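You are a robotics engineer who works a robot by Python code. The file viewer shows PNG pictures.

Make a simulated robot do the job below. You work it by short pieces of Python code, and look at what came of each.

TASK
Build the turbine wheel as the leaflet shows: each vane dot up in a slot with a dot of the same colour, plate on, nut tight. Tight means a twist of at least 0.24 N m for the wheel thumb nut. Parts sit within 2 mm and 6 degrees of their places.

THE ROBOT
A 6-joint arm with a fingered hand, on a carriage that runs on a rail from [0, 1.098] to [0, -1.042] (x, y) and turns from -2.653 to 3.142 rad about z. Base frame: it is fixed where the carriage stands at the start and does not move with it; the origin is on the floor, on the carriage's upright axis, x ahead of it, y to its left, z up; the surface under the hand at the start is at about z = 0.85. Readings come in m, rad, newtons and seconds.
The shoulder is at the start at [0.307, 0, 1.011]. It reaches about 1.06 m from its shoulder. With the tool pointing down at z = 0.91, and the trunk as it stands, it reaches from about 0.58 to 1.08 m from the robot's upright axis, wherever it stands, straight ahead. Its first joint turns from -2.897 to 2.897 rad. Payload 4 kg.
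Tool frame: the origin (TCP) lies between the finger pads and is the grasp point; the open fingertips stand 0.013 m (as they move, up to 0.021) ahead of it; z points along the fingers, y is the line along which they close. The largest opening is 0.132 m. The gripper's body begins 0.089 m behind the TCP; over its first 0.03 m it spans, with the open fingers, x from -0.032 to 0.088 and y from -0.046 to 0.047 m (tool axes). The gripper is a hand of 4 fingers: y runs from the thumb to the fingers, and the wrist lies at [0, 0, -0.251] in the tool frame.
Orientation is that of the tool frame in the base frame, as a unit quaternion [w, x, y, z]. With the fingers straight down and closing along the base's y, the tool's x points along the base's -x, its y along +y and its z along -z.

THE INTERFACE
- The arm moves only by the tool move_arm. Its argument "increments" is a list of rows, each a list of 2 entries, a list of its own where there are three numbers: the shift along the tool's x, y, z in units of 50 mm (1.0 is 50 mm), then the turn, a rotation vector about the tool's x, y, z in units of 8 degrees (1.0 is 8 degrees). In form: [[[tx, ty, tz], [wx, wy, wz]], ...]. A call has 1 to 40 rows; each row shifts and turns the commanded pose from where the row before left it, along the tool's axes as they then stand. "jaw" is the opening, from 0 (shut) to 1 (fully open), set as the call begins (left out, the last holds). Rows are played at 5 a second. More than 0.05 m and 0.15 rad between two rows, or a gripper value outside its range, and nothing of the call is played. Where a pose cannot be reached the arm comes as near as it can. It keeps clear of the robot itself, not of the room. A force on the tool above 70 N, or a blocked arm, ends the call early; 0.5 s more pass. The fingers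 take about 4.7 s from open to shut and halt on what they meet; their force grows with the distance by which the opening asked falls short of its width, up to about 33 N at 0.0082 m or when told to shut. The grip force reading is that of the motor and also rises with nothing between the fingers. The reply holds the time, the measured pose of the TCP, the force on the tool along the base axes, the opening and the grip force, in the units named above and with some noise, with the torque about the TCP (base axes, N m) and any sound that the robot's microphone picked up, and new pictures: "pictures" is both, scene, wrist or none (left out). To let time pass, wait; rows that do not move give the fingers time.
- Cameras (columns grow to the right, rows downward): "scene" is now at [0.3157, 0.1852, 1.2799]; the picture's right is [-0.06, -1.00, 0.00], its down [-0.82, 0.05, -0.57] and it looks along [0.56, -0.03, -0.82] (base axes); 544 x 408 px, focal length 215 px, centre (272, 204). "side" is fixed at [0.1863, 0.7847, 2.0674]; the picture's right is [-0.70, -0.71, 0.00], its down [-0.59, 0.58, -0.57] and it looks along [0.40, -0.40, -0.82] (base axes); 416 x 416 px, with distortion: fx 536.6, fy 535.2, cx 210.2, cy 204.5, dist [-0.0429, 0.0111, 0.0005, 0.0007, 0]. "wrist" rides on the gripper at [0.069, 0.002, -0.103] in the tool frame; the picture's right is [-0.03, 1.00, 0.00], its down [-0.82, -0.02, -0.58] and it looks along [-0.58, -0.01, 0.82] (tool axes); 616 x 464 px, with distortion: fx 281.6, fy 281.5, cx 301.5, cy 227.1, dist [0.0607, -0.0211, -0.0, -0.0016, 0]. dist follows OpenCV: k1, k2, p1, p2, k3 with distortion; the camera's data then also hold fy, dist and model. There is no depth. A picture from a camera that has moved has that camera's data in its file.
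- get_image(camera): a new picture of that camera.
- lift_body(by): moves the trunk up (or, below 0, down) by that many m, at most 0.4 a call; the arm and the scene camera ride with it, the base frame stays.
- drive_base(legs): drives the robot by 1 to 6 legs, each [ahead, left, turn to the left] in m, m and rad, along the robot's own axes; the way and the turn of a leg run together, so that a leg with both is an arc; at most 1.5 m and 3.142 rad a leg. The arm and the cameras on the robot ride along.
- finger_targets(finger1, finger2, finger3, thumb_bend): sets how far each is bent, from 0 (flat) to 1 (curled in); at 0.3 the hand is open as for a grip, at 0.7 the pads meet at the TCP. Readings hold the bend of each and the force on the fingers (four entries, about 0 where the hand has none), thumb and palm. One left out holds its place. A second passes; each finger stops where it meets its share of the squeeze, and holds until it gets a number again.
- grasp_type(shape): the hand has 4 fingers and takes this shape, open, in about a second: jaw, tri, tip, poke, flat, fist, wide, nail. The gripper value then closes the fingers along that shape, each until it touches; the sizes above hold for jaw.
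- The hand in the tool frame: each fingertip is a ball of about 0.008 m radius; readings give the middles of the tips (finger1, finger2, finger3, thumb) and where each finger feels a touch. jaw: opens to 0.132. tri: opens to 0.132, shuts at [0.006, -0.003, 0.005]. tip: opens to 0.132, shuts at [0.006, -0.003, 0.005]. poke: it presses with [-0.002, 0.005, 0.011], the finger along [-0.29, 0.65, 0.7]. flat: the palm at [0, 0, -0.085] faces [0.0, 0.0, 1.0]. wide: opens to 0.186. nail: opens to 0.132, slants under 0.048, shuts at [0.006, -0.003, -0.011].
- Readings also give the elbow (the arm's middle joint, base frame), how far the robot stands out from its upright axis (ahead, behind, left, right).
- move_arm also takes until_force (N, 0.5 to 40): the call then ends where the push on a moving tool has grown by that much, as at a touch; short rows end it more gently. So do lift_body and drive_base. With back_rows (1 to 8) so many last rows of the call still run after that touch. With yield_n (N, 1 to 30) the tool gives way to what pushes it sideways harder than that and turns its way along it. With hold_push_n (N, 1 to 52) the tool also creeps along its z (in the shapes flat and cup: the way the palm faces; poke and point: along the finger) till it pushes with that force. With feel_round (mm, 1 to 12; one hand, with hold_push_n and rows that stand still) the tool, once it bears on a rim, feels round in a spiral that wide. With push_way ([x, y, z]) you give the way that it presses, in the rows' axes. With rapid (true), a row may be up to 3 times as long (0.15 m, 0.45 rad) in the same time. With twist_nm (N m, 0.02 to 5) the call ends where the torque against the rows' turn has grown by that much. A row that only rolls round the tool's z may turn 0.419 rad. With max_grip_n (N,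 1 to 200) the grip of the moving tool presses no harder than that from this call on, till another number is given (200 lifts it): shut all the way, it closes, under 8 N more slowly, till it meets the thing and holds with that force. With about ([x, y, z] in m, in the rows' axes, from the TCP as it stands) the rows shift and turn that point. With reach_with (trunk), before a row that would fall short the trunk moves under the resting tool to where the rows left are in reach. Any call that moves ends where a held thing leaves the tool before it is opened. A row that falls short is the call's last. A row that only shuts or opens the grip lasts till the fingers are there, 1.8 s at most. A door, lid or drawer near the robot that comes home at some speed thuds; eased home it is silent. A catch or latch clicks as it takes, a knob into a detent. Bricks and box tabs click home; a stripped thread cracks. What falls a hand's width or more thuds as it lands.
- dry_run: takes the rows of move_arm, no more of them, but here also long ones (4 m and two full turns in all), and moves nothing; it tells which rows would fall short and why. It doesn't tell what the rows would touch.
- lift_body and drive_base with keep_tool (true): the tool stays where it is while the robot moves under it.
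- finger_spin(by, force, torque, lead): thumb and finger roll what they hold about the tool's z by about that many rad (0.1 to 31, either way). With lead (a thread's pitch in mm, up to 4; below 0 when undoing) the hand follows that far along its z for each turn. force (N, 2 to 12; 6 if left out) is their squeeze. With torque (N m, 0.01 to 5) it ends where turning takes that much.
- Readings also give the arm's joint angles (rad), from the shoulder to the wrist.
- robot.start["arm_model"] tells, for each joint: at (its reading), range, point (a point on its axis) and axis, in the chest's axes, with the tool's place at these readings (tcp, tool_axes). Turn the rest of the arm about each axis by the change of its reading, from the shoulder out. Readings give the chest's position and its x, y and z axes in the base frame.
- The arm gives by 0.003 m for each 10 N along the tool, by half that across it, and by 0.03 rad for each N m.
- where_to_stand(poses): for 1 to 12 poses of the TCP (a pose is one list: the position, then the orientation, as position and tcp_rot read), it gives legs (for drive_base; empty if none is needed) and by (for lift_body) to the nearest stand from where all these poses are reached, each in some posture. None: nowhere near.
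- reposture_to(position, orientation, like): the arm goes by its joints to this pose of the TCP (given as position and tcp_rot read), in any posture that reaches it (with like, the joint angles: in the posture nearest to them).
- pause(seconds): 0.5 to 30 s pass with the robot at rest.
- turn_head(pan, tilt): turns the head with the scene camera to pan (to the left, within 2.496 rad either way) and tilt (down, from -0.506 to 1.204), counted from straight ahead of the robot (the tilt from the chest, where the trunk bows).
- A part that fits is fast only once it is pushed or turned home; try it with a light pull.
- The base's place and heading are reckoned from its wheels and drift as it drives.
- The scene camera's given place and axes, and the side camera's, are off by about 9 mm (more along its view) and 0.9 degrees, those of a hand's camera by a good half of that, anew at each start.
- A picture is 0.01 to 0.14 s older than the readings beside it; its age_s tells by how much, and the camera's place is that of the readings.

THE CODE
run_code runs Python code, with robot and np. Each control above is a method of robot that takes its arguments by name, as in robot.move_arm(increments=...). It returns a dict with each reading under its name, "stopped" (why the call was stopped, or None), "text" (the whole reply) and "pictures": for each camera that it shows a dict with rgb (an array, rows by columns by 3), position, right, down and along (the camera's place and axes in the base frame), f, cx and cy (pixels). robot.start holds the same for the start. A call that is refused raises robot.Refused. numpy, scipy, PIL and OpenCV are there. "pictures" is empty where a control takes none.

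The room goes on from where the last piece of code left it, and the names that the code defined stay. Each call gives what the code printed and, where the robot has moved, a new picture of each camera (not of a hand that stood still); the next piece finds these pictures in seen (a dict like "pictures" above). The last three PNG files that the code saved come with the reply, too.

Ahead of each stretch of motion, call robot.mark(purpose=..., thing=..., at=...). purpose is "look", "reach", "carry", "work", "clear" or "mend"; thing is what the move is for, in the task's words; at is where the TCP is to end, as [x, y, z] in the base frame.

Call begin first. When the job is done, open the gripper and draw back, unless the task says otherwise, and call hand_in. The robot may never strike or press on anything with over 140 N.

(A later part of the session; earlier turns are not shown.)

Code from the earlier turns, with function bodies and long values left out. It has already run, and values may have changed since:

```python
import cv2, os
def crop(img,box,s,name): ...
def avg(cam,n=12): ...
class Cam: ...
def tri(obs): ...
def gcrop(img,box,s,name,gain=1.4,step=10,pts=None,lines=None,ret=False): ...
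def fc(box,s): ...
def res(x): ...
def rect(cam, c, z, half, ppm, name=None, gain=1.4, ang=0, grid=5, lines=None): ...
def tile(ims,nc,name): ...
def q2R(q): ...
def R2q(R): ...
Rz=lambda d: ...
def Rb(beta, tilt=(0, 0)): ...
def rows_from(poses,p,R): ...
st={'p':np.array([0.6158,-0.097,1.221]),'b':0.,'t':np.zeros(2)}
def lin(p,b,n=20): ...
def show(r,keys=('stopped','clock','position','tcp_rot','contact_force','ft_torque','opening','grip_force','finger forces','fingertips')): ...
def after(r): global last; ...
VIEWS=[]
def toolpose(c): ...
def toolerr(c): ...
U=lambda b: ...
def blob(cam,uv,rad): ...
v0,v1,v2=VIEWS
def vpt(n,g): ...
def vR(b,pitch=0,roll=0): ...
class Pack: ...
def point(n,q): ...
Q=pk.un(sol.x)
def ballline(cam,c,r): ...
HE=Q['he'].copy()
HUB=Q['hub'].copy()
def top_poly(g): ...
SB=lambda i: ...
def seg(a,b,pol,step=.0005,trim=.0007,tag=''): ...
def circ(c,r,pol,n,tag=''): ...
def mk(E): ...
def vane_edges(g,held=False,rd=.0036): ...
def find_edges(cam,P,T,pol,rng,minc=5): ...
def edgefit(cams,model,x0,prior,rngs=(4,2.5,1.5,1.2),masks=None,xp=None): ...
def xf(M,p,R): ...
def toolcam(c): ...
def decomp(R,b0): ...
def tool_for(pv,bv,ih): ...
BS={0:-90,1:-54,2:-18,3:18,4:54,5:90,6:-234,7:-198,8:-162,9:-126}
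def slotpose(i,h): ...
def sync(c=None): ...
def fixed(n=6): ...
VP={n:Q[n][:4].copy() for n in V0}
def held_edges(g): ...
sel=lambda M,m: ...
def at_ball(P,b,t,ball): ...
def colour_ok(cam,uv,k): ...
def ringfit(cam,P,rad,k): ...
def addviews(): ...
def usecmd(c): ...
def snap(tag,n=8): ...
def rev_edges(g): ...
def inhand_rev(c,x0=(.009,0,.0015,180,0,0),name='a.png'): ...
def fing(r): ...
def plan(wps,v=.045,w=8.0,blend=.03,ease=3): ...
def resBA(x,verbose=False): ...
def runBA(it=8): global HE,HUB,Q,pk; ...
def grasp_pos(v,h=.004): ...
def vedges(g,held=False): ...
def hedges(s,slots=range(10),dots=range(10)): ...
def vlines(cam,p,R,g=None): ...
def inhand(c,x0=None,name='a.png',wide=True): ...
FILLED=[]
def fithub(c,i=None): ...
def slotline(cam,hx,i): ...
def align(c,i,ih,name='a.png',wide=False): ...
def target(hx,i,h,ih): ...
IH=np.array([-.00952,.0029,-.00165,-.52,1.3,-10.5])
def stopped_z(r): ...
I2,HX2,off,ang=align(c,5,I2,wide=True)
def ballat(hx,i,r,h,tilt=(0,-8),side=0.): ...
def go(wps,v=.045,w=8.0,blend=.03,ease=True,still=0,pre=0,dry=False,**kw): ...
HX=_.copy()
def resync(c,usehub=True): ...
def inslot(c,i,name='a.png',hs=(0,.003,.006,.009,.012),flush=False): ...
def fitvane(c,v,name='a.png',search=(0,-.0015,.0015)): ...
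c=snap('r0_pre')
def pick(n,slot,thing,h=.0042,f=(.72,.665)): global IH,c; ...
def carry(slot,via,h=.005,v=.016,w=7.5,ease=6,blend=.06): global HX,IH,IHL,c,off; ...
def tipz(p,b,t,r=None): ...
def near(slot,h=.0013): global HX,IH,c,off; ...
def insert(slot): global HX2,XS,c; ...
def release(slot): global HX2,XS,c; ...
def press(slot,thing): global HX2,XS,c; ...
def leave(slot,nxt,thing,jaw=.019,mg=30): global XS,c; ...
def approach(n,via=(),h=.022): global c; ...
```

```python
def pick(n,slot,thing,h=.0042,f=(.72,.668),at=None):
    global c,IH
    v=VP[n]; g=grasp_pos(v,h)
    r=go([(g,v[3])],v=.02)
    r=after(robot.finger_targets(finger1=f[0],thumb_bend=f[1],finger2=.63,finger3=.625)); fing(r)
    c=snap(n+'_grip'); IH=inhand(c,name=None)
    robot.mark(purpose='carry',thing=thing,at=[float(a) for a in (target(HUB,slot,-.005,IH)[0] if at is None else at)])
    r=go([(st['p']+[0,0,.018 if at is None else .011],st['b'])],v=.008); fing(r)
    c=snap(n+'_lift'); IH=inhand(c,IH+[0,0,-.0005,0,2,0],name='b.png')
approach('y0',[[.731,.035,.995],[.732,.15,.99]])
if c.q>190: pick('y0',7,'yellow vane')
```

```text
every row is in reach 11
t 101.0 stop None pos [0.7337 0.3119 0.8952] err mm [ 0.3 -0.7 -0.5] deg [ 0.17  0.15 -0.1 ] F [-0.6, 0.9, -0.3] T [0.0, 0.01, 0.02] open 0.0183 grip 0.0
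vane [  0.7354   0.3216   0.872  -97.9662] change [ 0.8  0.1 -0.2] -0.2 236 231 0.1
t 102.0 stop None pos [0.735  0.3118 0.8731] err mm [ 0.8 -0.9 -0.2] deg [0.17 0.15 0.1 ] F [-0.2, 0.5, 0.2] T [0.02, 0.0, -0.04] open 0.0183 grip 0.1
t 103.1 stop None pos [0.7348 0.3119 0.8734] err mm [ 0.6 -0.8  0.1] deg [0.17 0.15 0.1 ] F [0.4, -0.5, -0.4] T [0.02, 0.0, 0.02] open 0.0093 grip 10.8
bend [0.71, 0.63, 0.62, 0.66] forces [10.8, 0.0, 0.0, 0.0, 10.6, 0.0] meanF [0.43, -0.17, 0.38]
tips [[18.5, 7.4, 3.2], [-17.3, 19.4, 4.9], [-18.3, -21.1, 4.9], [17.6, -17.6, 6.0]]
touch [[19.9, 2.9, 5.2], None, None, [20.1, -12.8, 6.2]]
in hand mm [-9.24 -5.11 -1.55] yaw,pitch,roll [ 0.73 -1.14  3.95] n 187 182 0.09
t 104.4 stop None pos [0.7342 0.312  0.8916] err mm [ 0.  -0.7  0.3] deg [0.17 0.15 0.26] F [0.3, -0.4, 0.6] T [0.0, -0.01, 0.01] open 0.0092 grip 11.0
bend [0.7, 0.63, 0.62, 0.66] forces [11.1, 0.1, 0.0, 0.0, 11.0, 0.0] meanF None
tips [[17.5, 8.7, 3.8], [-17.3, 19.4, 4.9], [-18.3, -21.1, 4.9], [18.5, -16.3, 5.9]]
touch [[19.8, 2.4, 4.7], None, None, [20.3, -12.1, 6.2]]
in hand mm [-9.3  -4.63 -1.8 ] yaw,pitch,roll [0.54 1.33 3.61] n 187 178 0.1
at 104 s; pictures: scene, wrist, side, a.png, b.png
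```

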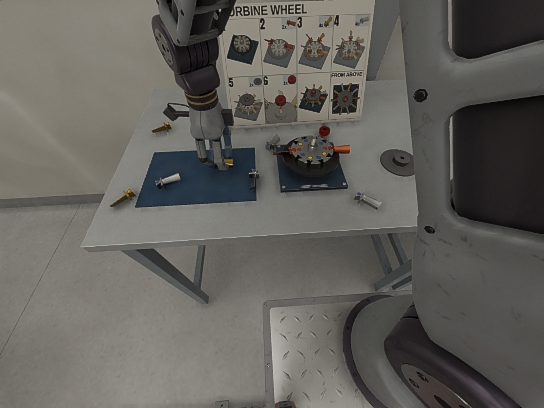

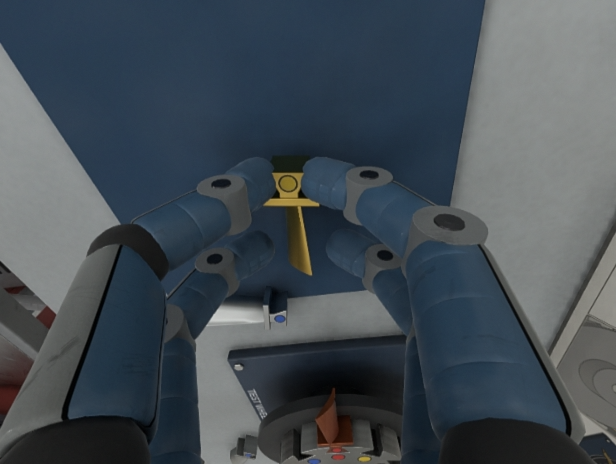

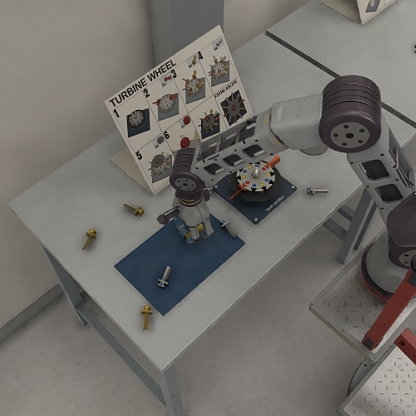

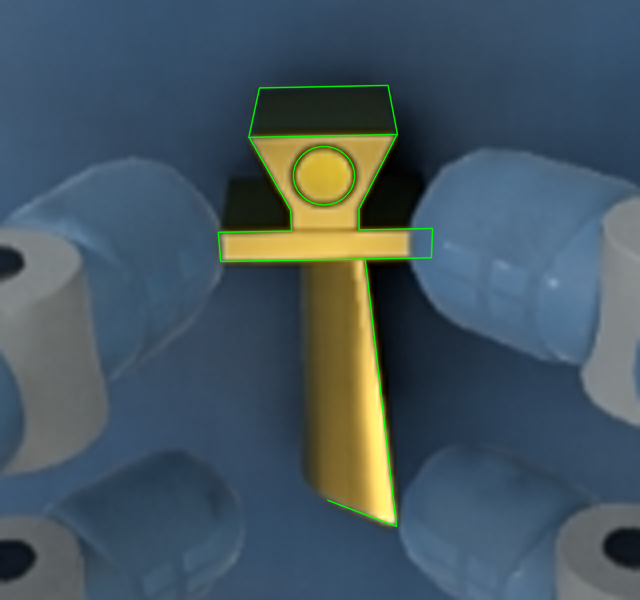

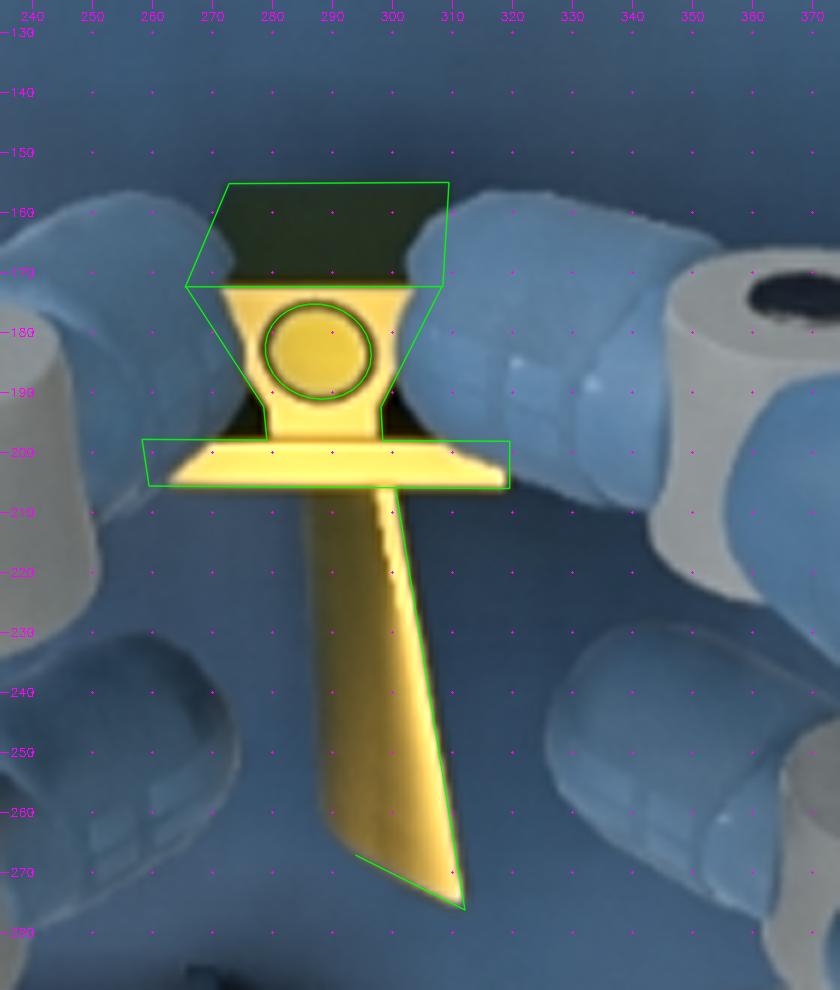

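```python
def seat(slot):
    near(slot)
    if abs(off[0]-.00015)>.0008 or abs(off[1])>.0008: near(slot,.001)
    if abs(off[0]-.00015)<.0008 and abs(off[1])<.0008: insert(slot); return True
carry(7,[[.712,.26,.945],[.672,.12,.951]])
if not last['stopped'] and c.ihq>140: seat(7)
```

```text
every row is in reach 21
t 108.9 stop None pos [0.669  0.0917 0.9377] err mm [ 0.6 -1.2  0.1] deg [ 0.21 -0.22 -0.11] F [-1.0, 0.0, -0.8] T [-0.02, 0.02, 0.01] open 0.009 grip 11.1
bend [0.7, 0.63, 0.62, 0.66] forces [11.0, 0.1, 0.0, 0.0, 10.9, 0.0] meanF None
tips [[17.5, 8.7, 3.8], [-17.3, 19.4, 4.9], [-18.3, -21.1, 4.9], [18.5, -16.3, 5.9]]
touch [[20.1, 3.4, 5.3], None, None, [20.5, -11.3, 6.6]]
in hand mm [-9.41 -4.61 -1.47] yaw,pitch,roll [0.47 1.97 3.71] n 187 151 0.12
hub off mm [-0.25  0.44  0.08] yaw,tilt [ 0.15  0.19 -0.11] 288 253
root bottom against slot: radial, side, height mm [-0.68  0.37  5.22] yaw,pitch,roll [-0.21  0.79 -0.06]
t 109.8 stop None pos [0.6672 0.0919 0.9338] err mm [-0.7 -1.5  0. ] deg [-0.01 -0.35 -0.19] F [0.0, 0.5, 0.0] T [0.05, 0.02, -0.01] open 0.009 grip 11.5
in hand mm [-9.32 -4.61 -1.64] yaw,pitch,roll [0.49 1.9  3.68] n 187 152 0.11
hub off mm [-0.55  0.57 -0.31] yaw,tilt [0.35 0.18 0.05] 284 248
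root bottom against slot: radial, side, height mm [-0.05 -0.15  1.37] yaw,pitch,roll [-0.17  0.12 -0.04]
planned depth 5.141959847674243
t 111.1 stop None pos [0.6676 0.0924 0.927 ] err mm [-0.1 -0.9 -0.3] deg [ 0.07 -0.6  -0.2 ] F [0.6, -0.4, 0.7] T [-0.01, -0.02, 0.03] open 0.009 grip 11.9
bend [0.7, 0.63, 0.62, 0.66] forces [12.3, 0.1, 0.0, 0.0, 11.7, 0.0] meanF None
tips [[18.1, 7.1, 4.7], [-17.3, 19.4, 4.9], [-18.3, -21.1, 4.9], [18.5, -16.3, 5.9]]
touch [[20.3, 2.9, 4.7], None, None, [19.8, -12.1, 5.6]]
hub off mm [-0.18  0.38 -0.93] yaw,tilt [0.3  0.14 0.24] 282 223
slot 7 radial, side, proud mm [ 1.47 -0.25 11.03] yaw,pitch,roll [ 0.1 -0.4  0.5] 165 136
at 111 s; pictures: scene, wrist, side, b.png, a.png
```

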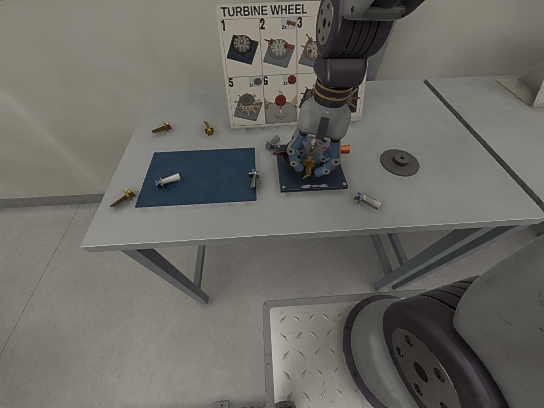

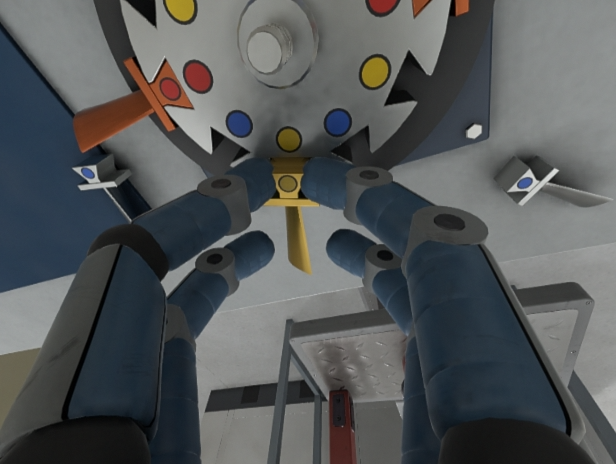

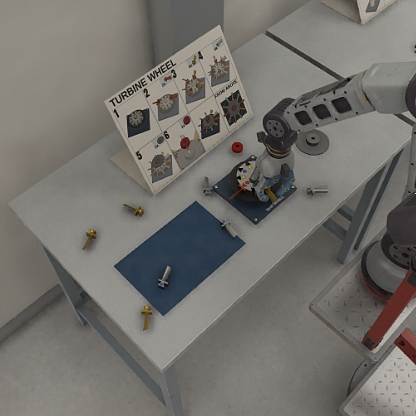

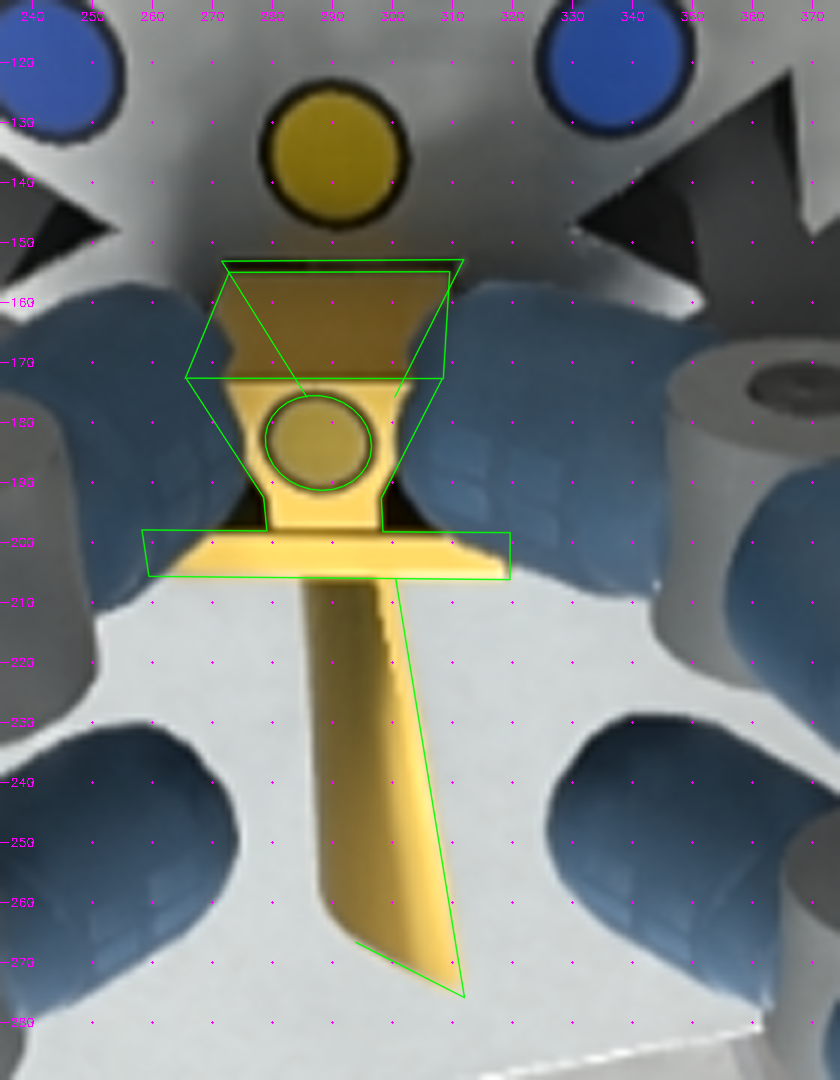

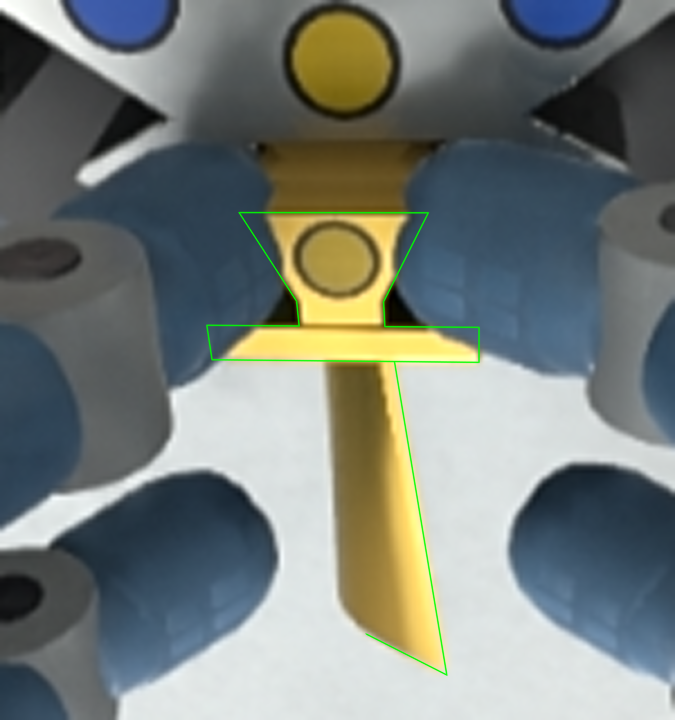

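```python
release(7)
if XS[2]<.0135 and XS[4]<19:
    if XS[2]>0: press(7,'yellow vane')
    leave(7,grasp_pos(VP['b1']),'silver vane with blue dot')
s_,d_=fixed()
tile([gcrop(s_.rgb,(255,115,365,200),6,None,ret=True,step=0),gcrop(d_.rgb,(195,135,305,220),6,None,ret=True,step=0)],2,'b.png')
```

```text
t 112.4 stop None pos [0.6672 0.0926 0.9288] err mm [-0.5 -0.7  1.5] deg [-0.16 -0.56 -0.31] F [-1.5, -2.3, 5.2] T [-0.12, -0.08, -0.05] open 0.0176 grip 2.5
bend [0.68, 0.63, 0.62, 0.62] forces [5.7, 0.0, 0.0, 0.1, 0.1, 0.0] meanF [-0.18, -0.74, 1.93]
tips [[18.3, 10.1, 6.0], [-17.3, 19.4, 4.9], [-18.3, -21.1, 4.9], [18.0, -22.8, 4.1]]
touch [[22.4, 9.1, 15.3], None, None, None]
pose differs (array([-0.73, -0.87,  1.61]), array([-0.15, -0.55, -0.26]))
hub off mm [-0.16  1.22 -2.68] yaw,tilt [0.35 0.19 0.22] 280 234
slot 7 radial, side, proud mm [ 1.26 -0.36 10.02] yaw,pitch,roll [-0.1 12.4  1.9] 204 170
t 113.7 stop None pos [0.6702 0.0966 0.9418] err mm [-1.4 -1.1  0.1] deg [ 0.24 -0.15 -0.01] F [-0.5, 0.1, -0.2] T [0.01, -0.03, 0.03] open 0.0215 grip 0.1
t 116.9 stop stopped in row 8: the force on the tool changed by as much as was asked; the commanded pose now lies on the row's line, as far along as the tool got pos [0.6718 0.0952 0.9304] err mm [-1.6 -1.9 -0.1] deg [-0.15 -0.32 -0.21] F [-2.5, -4.0, 3.5] T [-0.09, -0.04, -0.08] open 0.0 grip 12.4
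bend [0.7, 0.71, 0.71, 0.71] forces [0.0, 0.1, 0.0, 0.1, 0.1, 0.0] meanF None
tips [[17.6, 9.2, 5.4], [-18.2, 5.2, 4.7], [-18.0, -6.1, 4.9], [17.9, -2.0, 3.9]]
touch []
t 118.4 stop None pos [0.6772 0.098  0.9543] err mm [ 0.2 -0.9 -0.2] deg [ 0.06 -0.34 -0.07] F [-0.5, -0.1, 0.3] T [0.03, -0.05, 0.01] open 0.019 grip 0.1
hub off mm [-0.54 -0.4   0.04] yaw,tilt [ 0.06 -0.05 -0.02] 298 281
resync [ 0.5 -0.6 -0.3] -0.1 [0.23 0.22]
hub off mm [-0.16 -0.12  0.02] yaw,tilt [ 0.06 -0.05 -0.02] 298 280
slot 7 radial, side, proud mm [ 0.23 -0.14 -0.82] yaw,pitch,roll [-0.4  0.2  0.5] 130 116
at 118 s; pictures: scene, wrist, side, a.png, c.png, b.png
```

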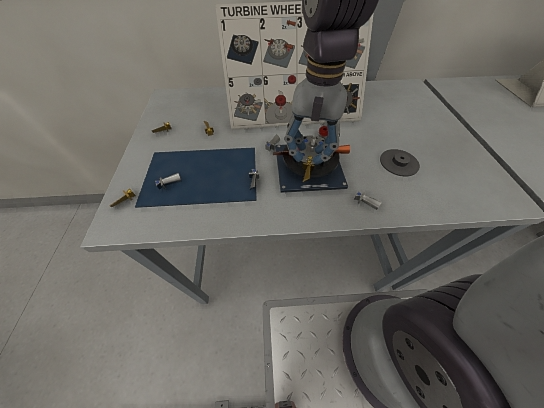

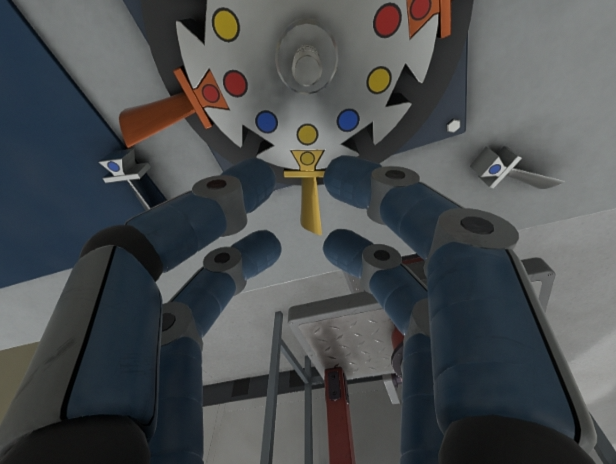

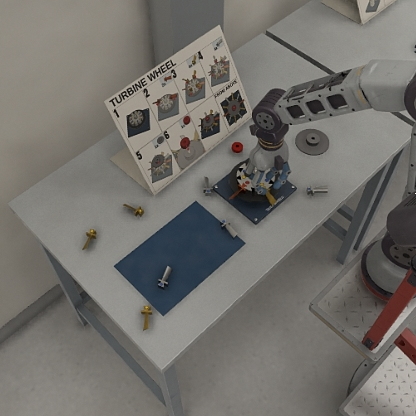

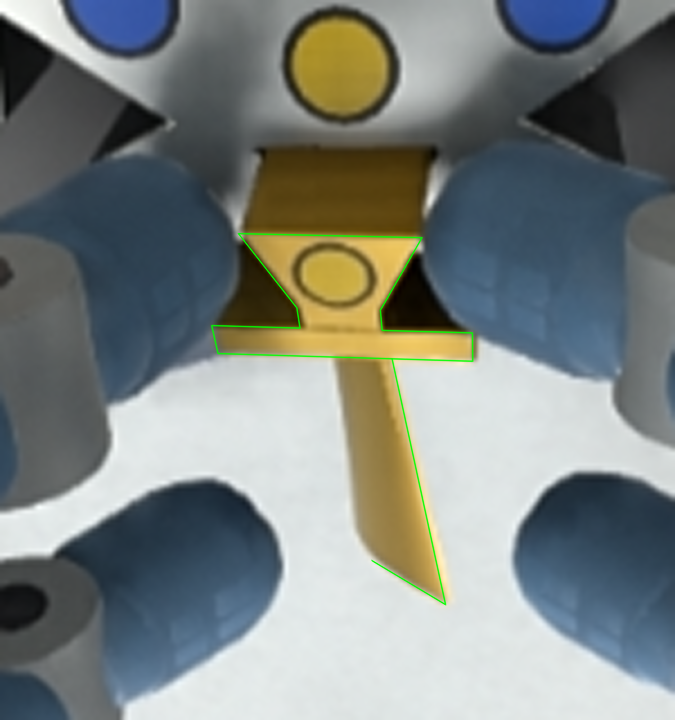

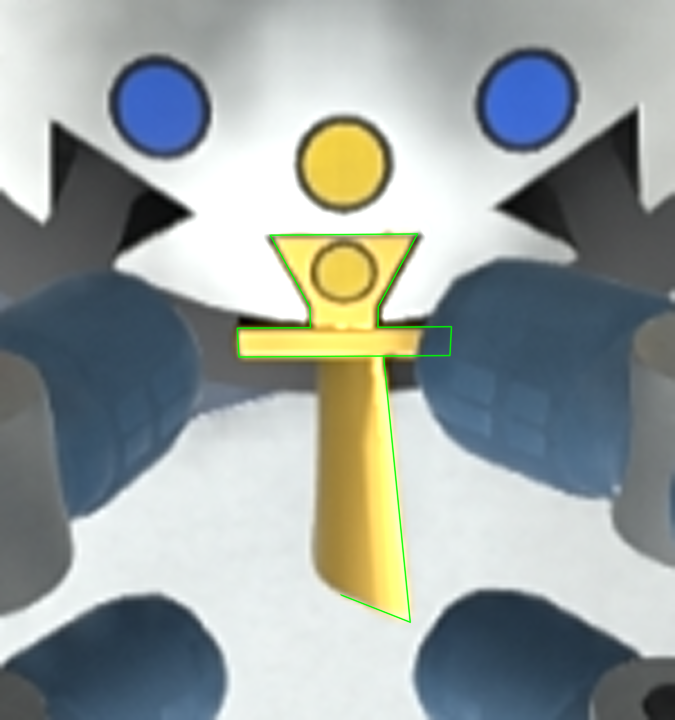

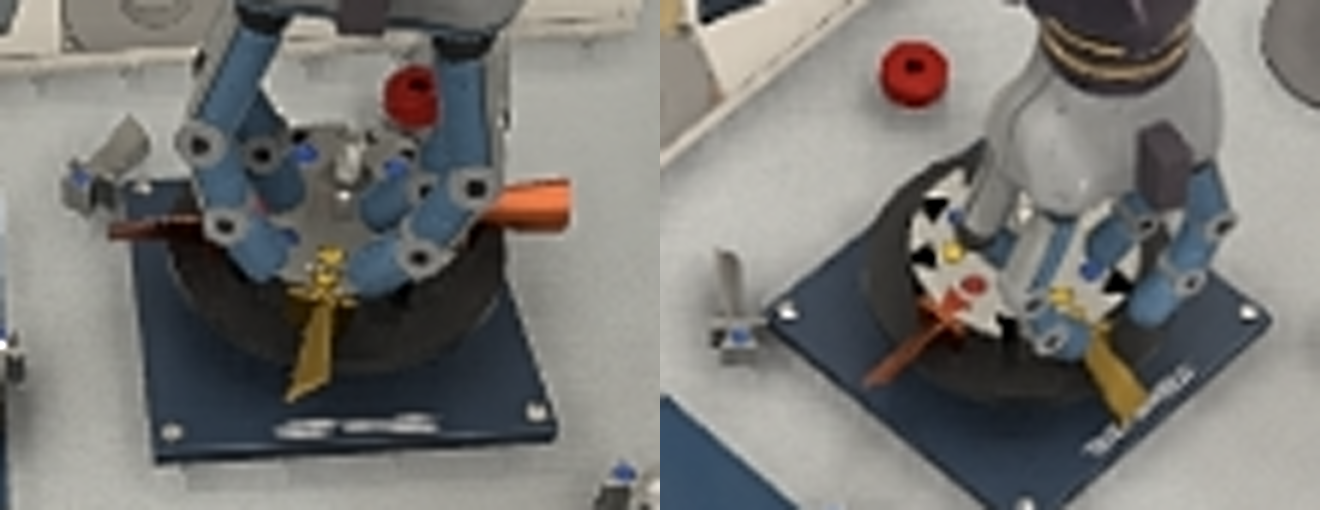

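```python
def rectplane(cam,o,eu,ev,nu,nv,ppm,gain=1.6):
    uu,vv=np.meshgrid((np.arange(nu*ppm)+.5)/ppm/1000,(np.arange(nv*ppm)+.5)/ppm/1000)
    uv=cam.proj(o+uu.reshape(-1,1)*eu+vv.reshape(-1,1)*ev).astype(np.float32)
    im=np.ascontiguousarray(np.clip(cv2.remap(np.asarray(cam.rgb,np.float32),uv[:,0].reshape(uu.shape),uv[:,1].reshape(uu.shape),cv2.INTER_CUBIC)*gain,0,255).astype(np.uint8))
    for i in range(0,nu,10):
        for j in range(0,nv,10): cv2.circle(im,(i*ppm,j*ppm),1,(255,0,255),-1)
    return im
R=Rb(st['b'],st['t'])
ims=[rectplane(s_,st['p']+R@[xx,-.08,-.09],R[:,1],R[:,2],160,120,4) for xx in (-.027,-.018)]
for im in ims: cv2.drawMarker(im,(320,360),(0,255,0))
tile(ims,2,'a.png')
cam=v1.adj(HE).adj(Q['v1']); f1=fc((230,10),5)
print('plate corners',cam.onz([f1(1103,638),f1(421,72)],.8595))
print('disc r',np.linalg.norm(cam.onz([f1(570,411),f1(166,800),f1(916,720)],.896)[:,:2]-HUB[:2],axis=1))
cam=VIEWS[22].adj(HE).adj(Q['v22']); t=np.linspace(0,360,80)
gcrop(VIEWS[22].rgb,(380,0,616,130),5,'b.png',gain=1.8,step=0,lines=[cam.proj(np.array([HUB[:3]*[1,1,0]+rr*U(a)+[0,0,z] for a in t])) for rr,z in ((.052,.896),(.07,.896),(.07,.889))])
```

```text
plate corners [[0.8148 0.1623 0.8595]
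 [0.646  0.1615 0.8595]]
disc r [0.0731 0.0717 0.072 ]
at 118 s; pictures: a.png, b.png
```

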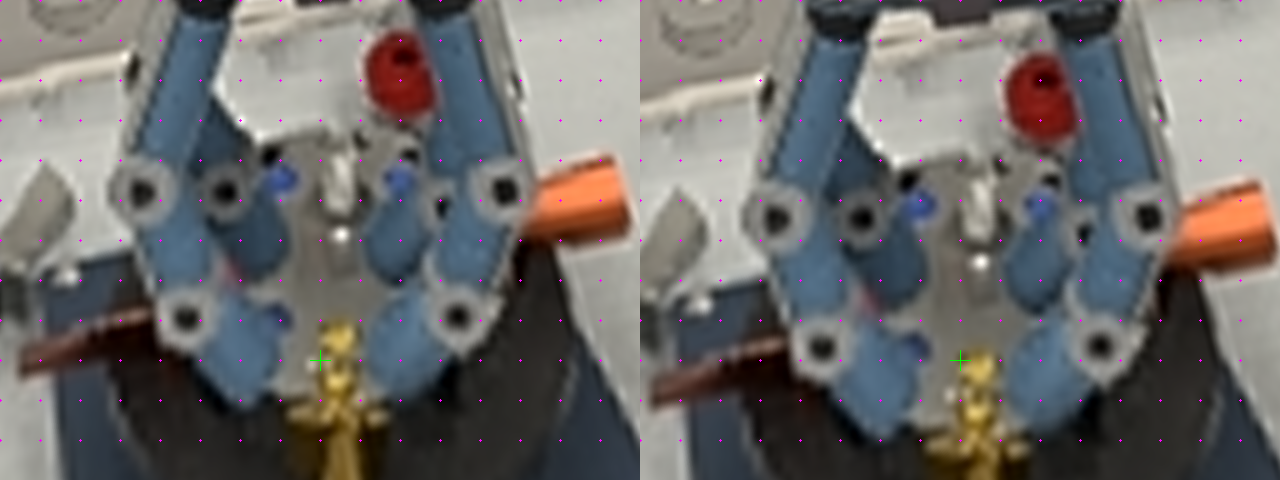

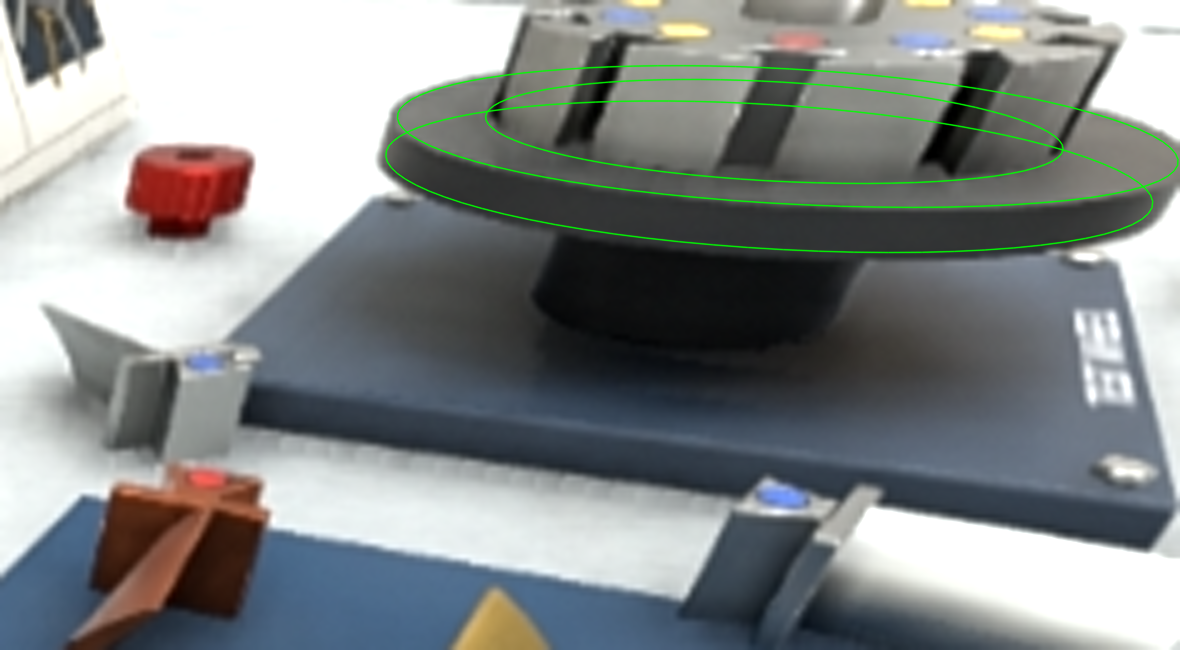

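```python
approach('b1',[[.70,.13,.995],[.80,.17,.985]],h=.03)
```

```text
every row is in reach 22
t 123.1 stop None pos [0.8182 0.1721 0.8984] err mm [-2.3  0.9 -1.9] deg [0.08 0.22 0.09] F [0.1, -0.6, 0.0] T [0.0, 0.01, -0.01] open 0.0186 grip 0.0
vane [  0.8153   0.1762   0.8693 -39.978 ] change [ 1.7 -0.7  0.5] -0.0 231 210 0.1
at 123 s; pictures: scene, wrist, side, a.png
```

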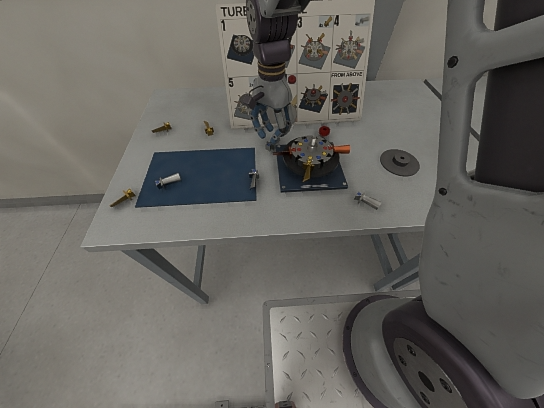

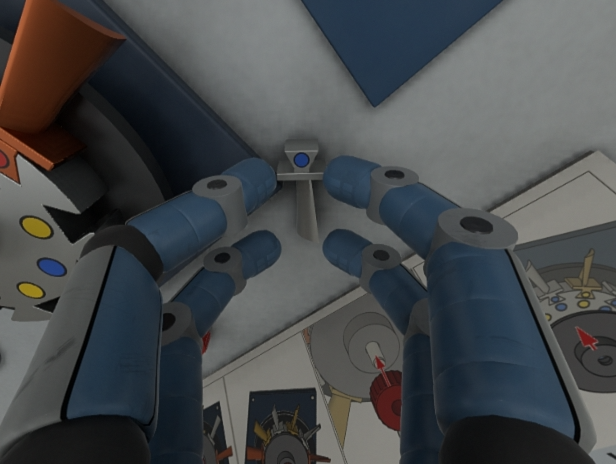

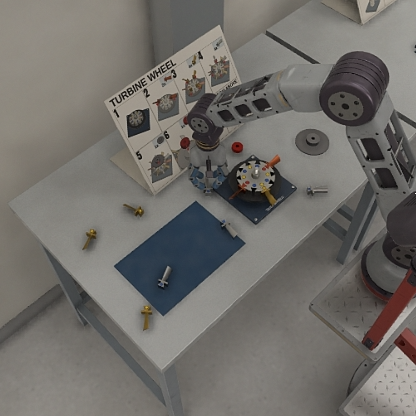

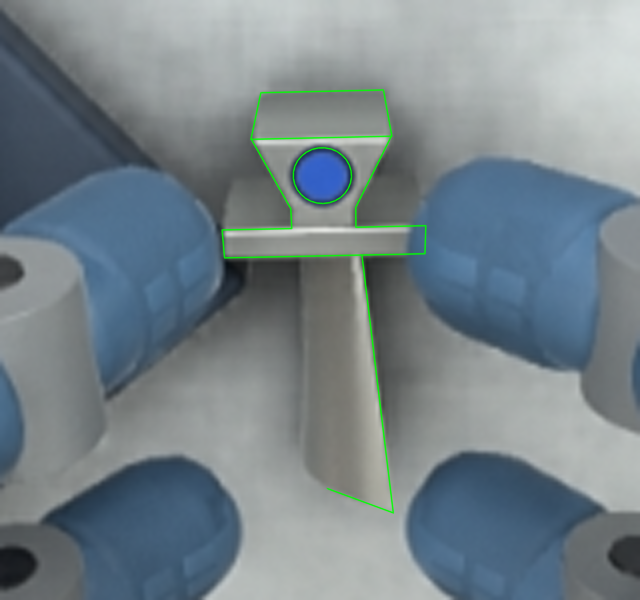

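```python
v=VP['b1']; g=grasp_pos(v,.0042)
r=go([(g,v[3])],v=.015,until_force=8)
if not r['stopped']:
    r=after(robot.finger_targets(finger1=.72,thumb_bend=.674,finger2=.63)); fing(r)
    c=snap('b1_grip'); IH=inhand(c,name=None)
    newv=np.r_[.772,.265,.8724,-25]
    robot.mark(purpose='carry',thing='silver vane with blue dot',at=[float(a) for a in tool_for(newv[:3],newv[3],IH)[0]])
    r=go([(st['p']+[0,.002,.013],st['b'])],v=.008); fing(r)
    c=snap('b1_lift'); IH=inhand(c,IH+[0,0,-.0005,0,2,0],name='b.png')
```

```text
t 124.7 stop None pos [0.821  0.1707 0.8702] err mm [-1.2  0.3 -0.4] deg [0.12 0.32 0.1 ] F [-0.9, 0.3, 0.6] T [0.02, -0.02, 0.03] open 0.0186 grip 0.1
t 126.0 stop None pos [0.8212 0.1707 0.8701] err mm [-1.   0.3 -0.5] deg [0.19 0.18 0.1 ] F [1.2, 0.1, 0.9] T [0.0, -0.02, 0.01] open 0.0091 grip 9.9
bend [0.68, 0.63, 0.64, 0.65] forces [9.9, 0.0, 0.0, 0.0, 9.9, 0.0] meanF [-0.02, 0.0, 0.5]
tips [[17.5, 11.7, 6.7], [-17.9, 20.1, 4.5], [-17.5, -18.2, 4.7], [18.3, -12.6, 2.3]]
touch [[20.0, 6.9, 5.5], None, None, [20.0, -9.4, 4.2]]
in hand mm [-9.73 -0.35 -0.3 ] yaw,pitch,roll [-0.02 -0.61 -6.61] n 165 160 0.11
t 127.1 stop None pos [0.8209 0.1712 0.8818] err mm [-1.3 -1.2 -1.8] deg [0.08 0.22 0.1 ] F [0.4, 0.4, -1.8] T [0.01, 0.01, 0.02] open 0.0095 grip 10.0
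bend [0.68, 0.63, 0.64, 0.65] forces [9.9, 0.1, 0.0, 0.0, 10.1, 0.0] meanF None
tips [[17.1, 12.1, 5.7], [-17.9, 20.1, 4.5], [-17.5, -18.2, 4.7], [18.7, -12.0, 2.1]]
touch [[20.1, 8.4, 5.0], None, None, [20.1, -7.4, 3.9]]
pose differs (array([-2.45,  0.88, -1.09]), array([0.07, 0.15, 0.03]))
in hand mm [-9.57  0.07 -0.96] yaw,pitch,roll [-0.48  2.23 -8.88] n 168 153 0.11
at 127 s; pictures: scene, wrist, side, b.png
```

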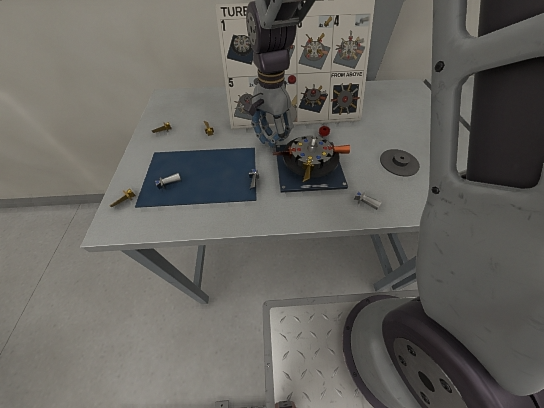

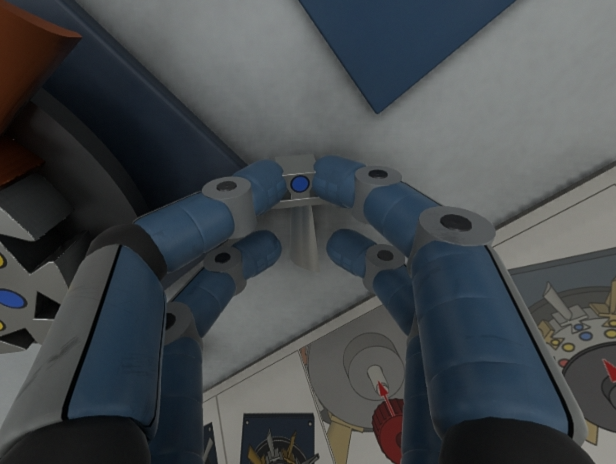

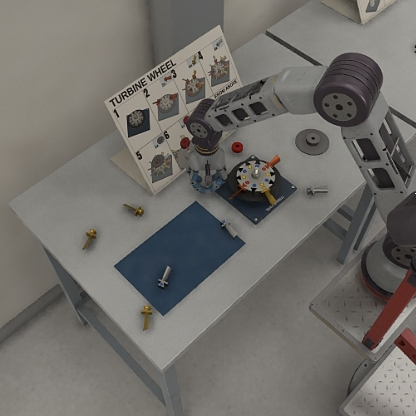

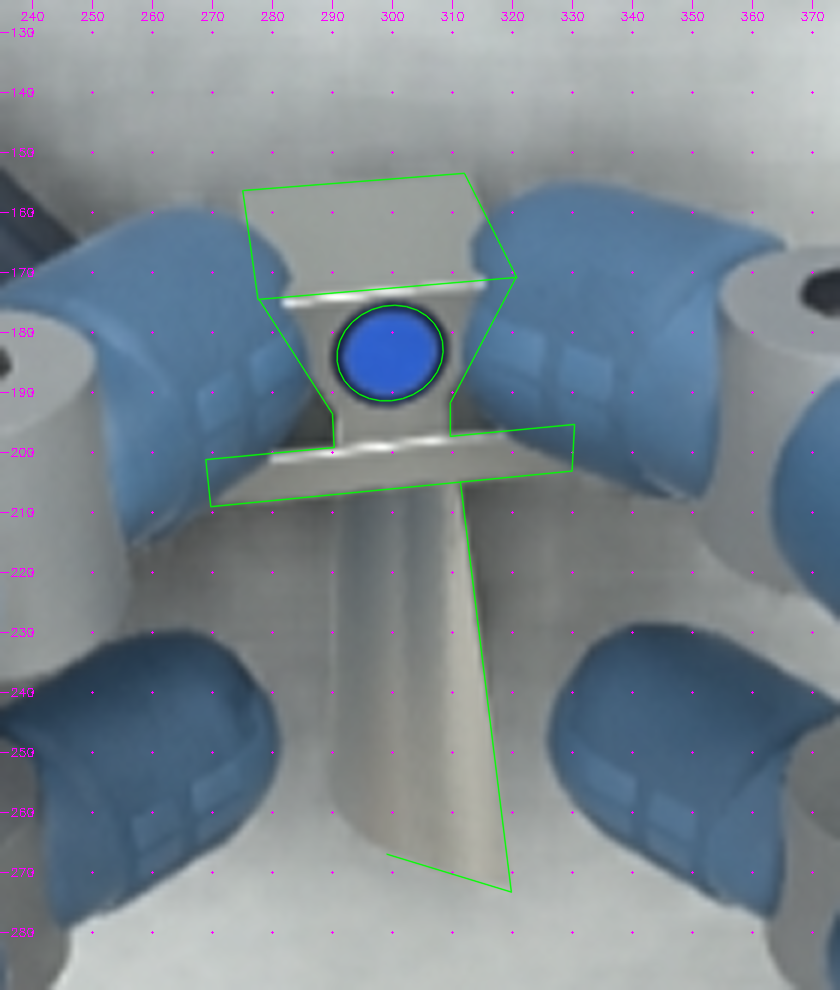

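```python
T=tool_for(newv[:3]+[0,0,.0008],newv[3],IH)
r=go([([.812,.24,.888],-32,T[2]*.6),(T[0]+[0,0,.011],T[1],T[2]),T],v=.014,ease=5,blend=.02); fing(r)
if not r['stopped']:
    robot.mark(purpose='clear',thing='silver vane with blue dot',at=[float(a) for a in st['p']+[0,0,.025]])
    r=after(robot.finger_targets(finger1=.63,thumb_bend=.635)); fing(r)
    c=snap('b1_set'); VP['b1']=fitvane(c,newv,name='c.png')
    if c.q>150:
        robot.mark(purpose='reach',thing='yellow vane',at=[float(a) for a in grasp_pos(VP['y1'])])
        v=VP['y1']; v[2]=.8687; g=grasp_pos(v)
        r=go([(st['p']+[0,0,.035],st['b'],st['t']),(g+[0,0,.045],v[3],(0,0)),(g+[0,0,.022],v[3])],v=.035,blend=.02,jaw=.019/.132,still=1); fing(r)
        c=snap('y1_pre'); VP['y1']=fitvane(c,v)
```

```text
t 130.0 stop None pos [0.7806 0.2609 0.8739] err mm [ 0.1  0.1 -0.6] deg [ 0.27  0.3  -0.06] F [-0.6, 1.1, -0.4] T [0.0, 0.0, 0.01] open 0.0095 grip 10.0
bend [0.68, 0.63, 0.64, 0.65] forces [9.9, 0.0, 0.0, 0.0, 10.1, 0.0] meanF None
tips [[17.1, 12.1, 5.7], [-17.9, 20.1, 4.5], [-17.5, -18.2, 4.7], [18.7, -12.0, 2.1]]
touch [[20.0, 8.0, 5.8], None, None, [20.1, -8.1, 4.0]]
t 131.0 stop None pos [0.7805 0.2608 0.8741] err mm [-0.   0.  -0.4] deg [ 0.27  0.3  -0.06] F [-1.4, 0.4, 0.3] T [0.0, -0.01, 0.0] open 0.0243 grip 0.0
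bend [0.63, 0.63, 0.64, 0.63] forces [0.0, 0.0, 0.0, 0.0, 0.0, 0.0] meanF [0.02, -0.19, -0.34]
tips [[17.5, 19.8, 5.4], [-17.9, 20.1, 4.5], [-17.5, -18.2, 4.7], [17.7, -19.1, 4.4]]
touch []
vane [  0.7724   0.2648   0.8727 -24.9272] change [ 0.4 -0.2  0.3] 0.1 223 212 0.1
t 133.2 stop None pos [0.9017 0.3648 0.89  ] err mm [-3.2  0.8 -2.2] deg [0.1  0.13 0.19] F [-0.7, 0.0, -0.3] T [0.0, 0.0, 0.0] open 0.0197 grip 0.1
bend [0.64, 0.64, 0.64, 0.64] forces [0.1, 0.0, 0.1, 0.0, 0.0, 0.0] meanF None
tips [[17.9, 18.4, 6.4], [-18.7, 18.1, 4.4], [-17.6, -17.5, 5.3], [18.0, -17.7, 5.0]]
touch []
vane [ 0.8992  0.3604  0.8689 15.9192] change [ 3.  -1.1  0.2] -0.1 243 237 0.13
at 133 s; pictures: scene, wrist, side, c.png, a.png
```

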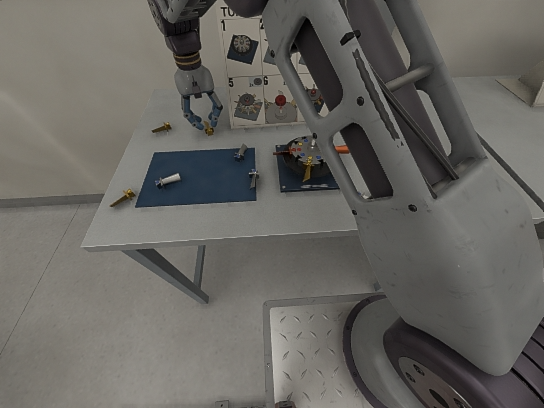

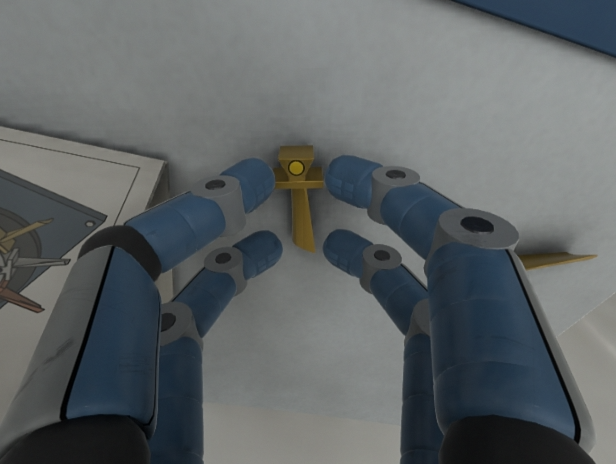

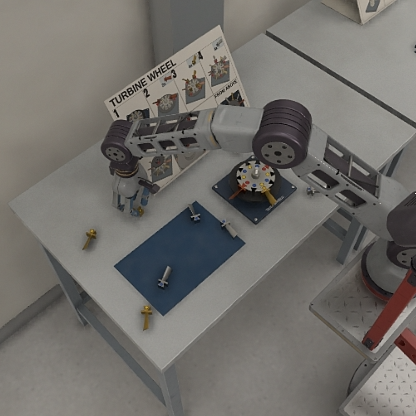

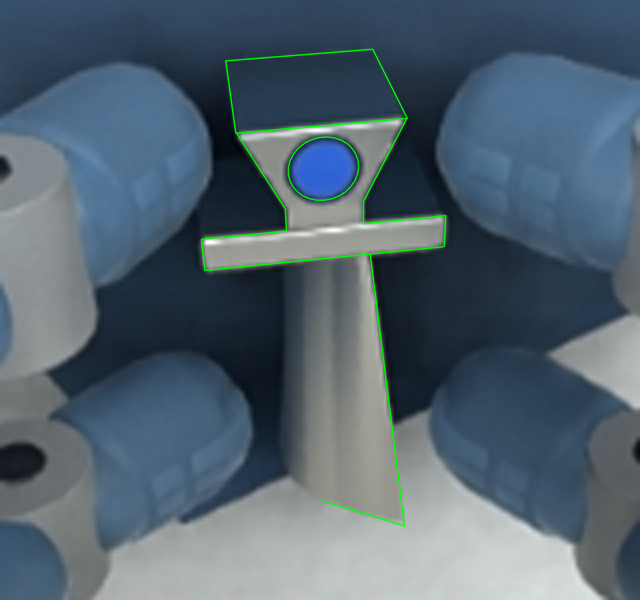

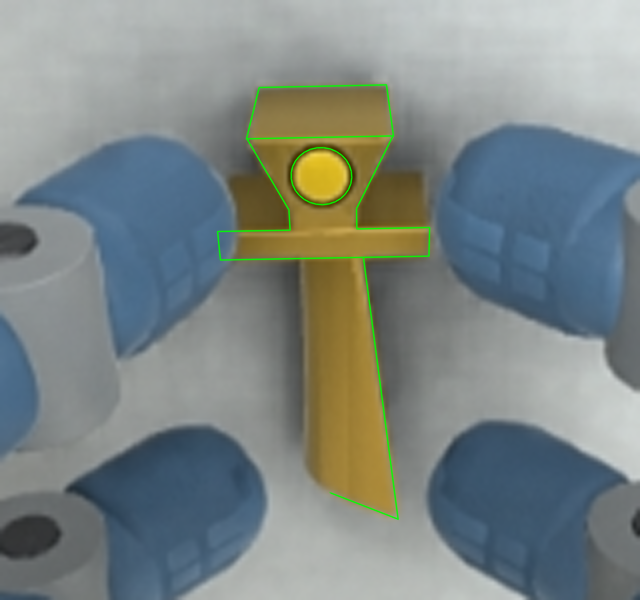

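```python
def pick(n,slot,thing,h=.0042,f=(.72,.668)):
    global c,IH
    v=VP[n]; g=grasp_pos(v,h)
    r=go([(g,v[3])],v=.02)
    c=snap(n+'_at',4); v2_=fitvane(c,v,name=None,search=(0,)); d=grasp_pos(v2_,h)-st['p']
    if c.q>150 and (abs(d@U(v[3]))>.0014 or abs(d[2])>.0009):
        print('correct',d); r=go([(st['p']+d,v[3])],v=.02)
    r=after(robot.finger_targets(finger1=f[0],thumb_bend=f[1],finger2=.63,finger3=.625)); fing(r)
    c=snap(n+'_grip'); IH=inhand(c,name=None)
    robot.mark(purpose='carry',thing=thing,at=[float(a) for a in target(HUB,slot,-.005,IH)[0]])
    r=go([(st['p']+[0,0,.018],st['b'])],v=.008); fing(r)
    c=snap(n+'_lift'); IH=inhand(c,IH+[0,0,-.0005,0,2,0],name='b.png')
    ft=np.array(r['fingertips']); hh=ft[[0,3],2].mean()+IH[2]+.009*np.sin(np.radians(IH[4])); print('grip depth mm',round(hh*1000,1))
    return (not r['stopped']) and hh>.0024 and c.ihq>130 and abs(IH[5])<12
ok=pick('y1',9,'yellow vane')
if ok:
    carry(9,[[.84,.335,.925],[.76,.16,.984],[.705,.045,.984],[.694,.027,.96]],blend=.04)
```

```text
t 134.3 stop None pos [0.9066 0.3635 0.8693] err mm [-1.3  0.6 -0.9] deg [0.11 0.02 0.18] F [0.6, 0.5, 1.1] T [-0.02, 0.01, -0.03] open 0.0197 grip 0.1
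pose differs (array([-2.69,  1.12, -0.79]), array([0.09, 0.12, 0.21]))
vane [ 0.8988  0.3605  0.8685 15.877 ] change [-0.4  0.1 -0.4] -0.0 253 228 0.1
t 135.3 stop None pos [0.9068 0.3634 0.8693] err mm [-1.1  0.5 -0.9] deg [0.11 0.02 0.18] F [0.2, -0.1, 0.9] T [-0.03, 0.0, 0.01] open 0.0092 grip 10.4
bend [0.7, 0.63, 0.62, 0.66] forces [10.4, 0.0, 0.0, 0.1, 10.6, 0.0] meanF [0.15, 0.08, 0.37]
tips [[18.0, 7.6, 4.3], [-18.7, 19.5, 5.1], [-17.4, -20.2, 4.8], [17.8, -15.8, 6.2]]
touch [[20.9, 3.5, 5.4], None, None, [19.6, -11.6, 5.5]]
pose differs (array([-2.47,  0.96, -0.89]), array([0.06, 0.11, 0.21]))
in hand mm [-9.34 -4.64 -1.22] yaw,pitch,roll [ 0.29 -0.98  3.38] n 188 184 0.08
t 136.6 stop None pos [0.9059 0.363  0.8858] err mm [-2.   0.1 -2.4] deg [0.11 0.02 0.18] F [0.3, -0.6, -1.2] T [0.01, -0.01, 0.03] open 0.0091 grip 11.0
bend [0.7, 0.63, 0.62, 0.66] forces [10.8, 0.0, 0.0, 0.0, 11.0, 0.0] meanF None
tips [[18.0, 7.6, 4.3], [-18.7, 19.5, 5.1], [-17.4, -20.2, 4.8], [17.8, -15.8, 6.2]]
touch [[19.2, 4.3, 5.1], None, None, [19.9, -12.9, 6.3]]
in hand mm [-9.42 -4.3  -1.42] yaw,pitch,roll [0.23 1.33 3.68] n 188 175 0.11
grip depth mm 4.0
every row is in reach 34
t 143.8 stop None pos [0.6949 0.0237 0.9358] err mm [-1.7  0.3 -1.5] deg [-0.02 -0.01  0.29] F [-0.1, 0.7, -1.0] T [0.02, 0.0, 0.03] open 0.0088 grip 10.9
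bend [0.7, 0.63, 0.62, 0.66] forces [10.8, 0.1, 0.0, 0.0, 10.9, 0.1] meanF None
tips [[18.0, 7.6, 4.3], [-18.7, 19.5, 5.1], [-17.4, -20.2, 4.8], [17.8, -15.8, 6.2]]
touch [[20.1, 3.6, 5.3], None, None, [20.5, -12.6, 6.1]]
in hand mm [-9.06 -4.45 -2.17] yaw,pitch,roll [-0.92  2.39  3.78] n 186 142 0.13
hub off mm [ 0.33 -0.87  0.88] yaw,tilt [-0.14 -0.14 -0.  ] 259 236
root bottom against slot: radial, side, height mm [-0.43 -0.58  3.6 ] yaw,pitch,roll [-1.02  0.9   0.02]
at 144 s; pictures: scene, wrist, side, b.png, a.png
```

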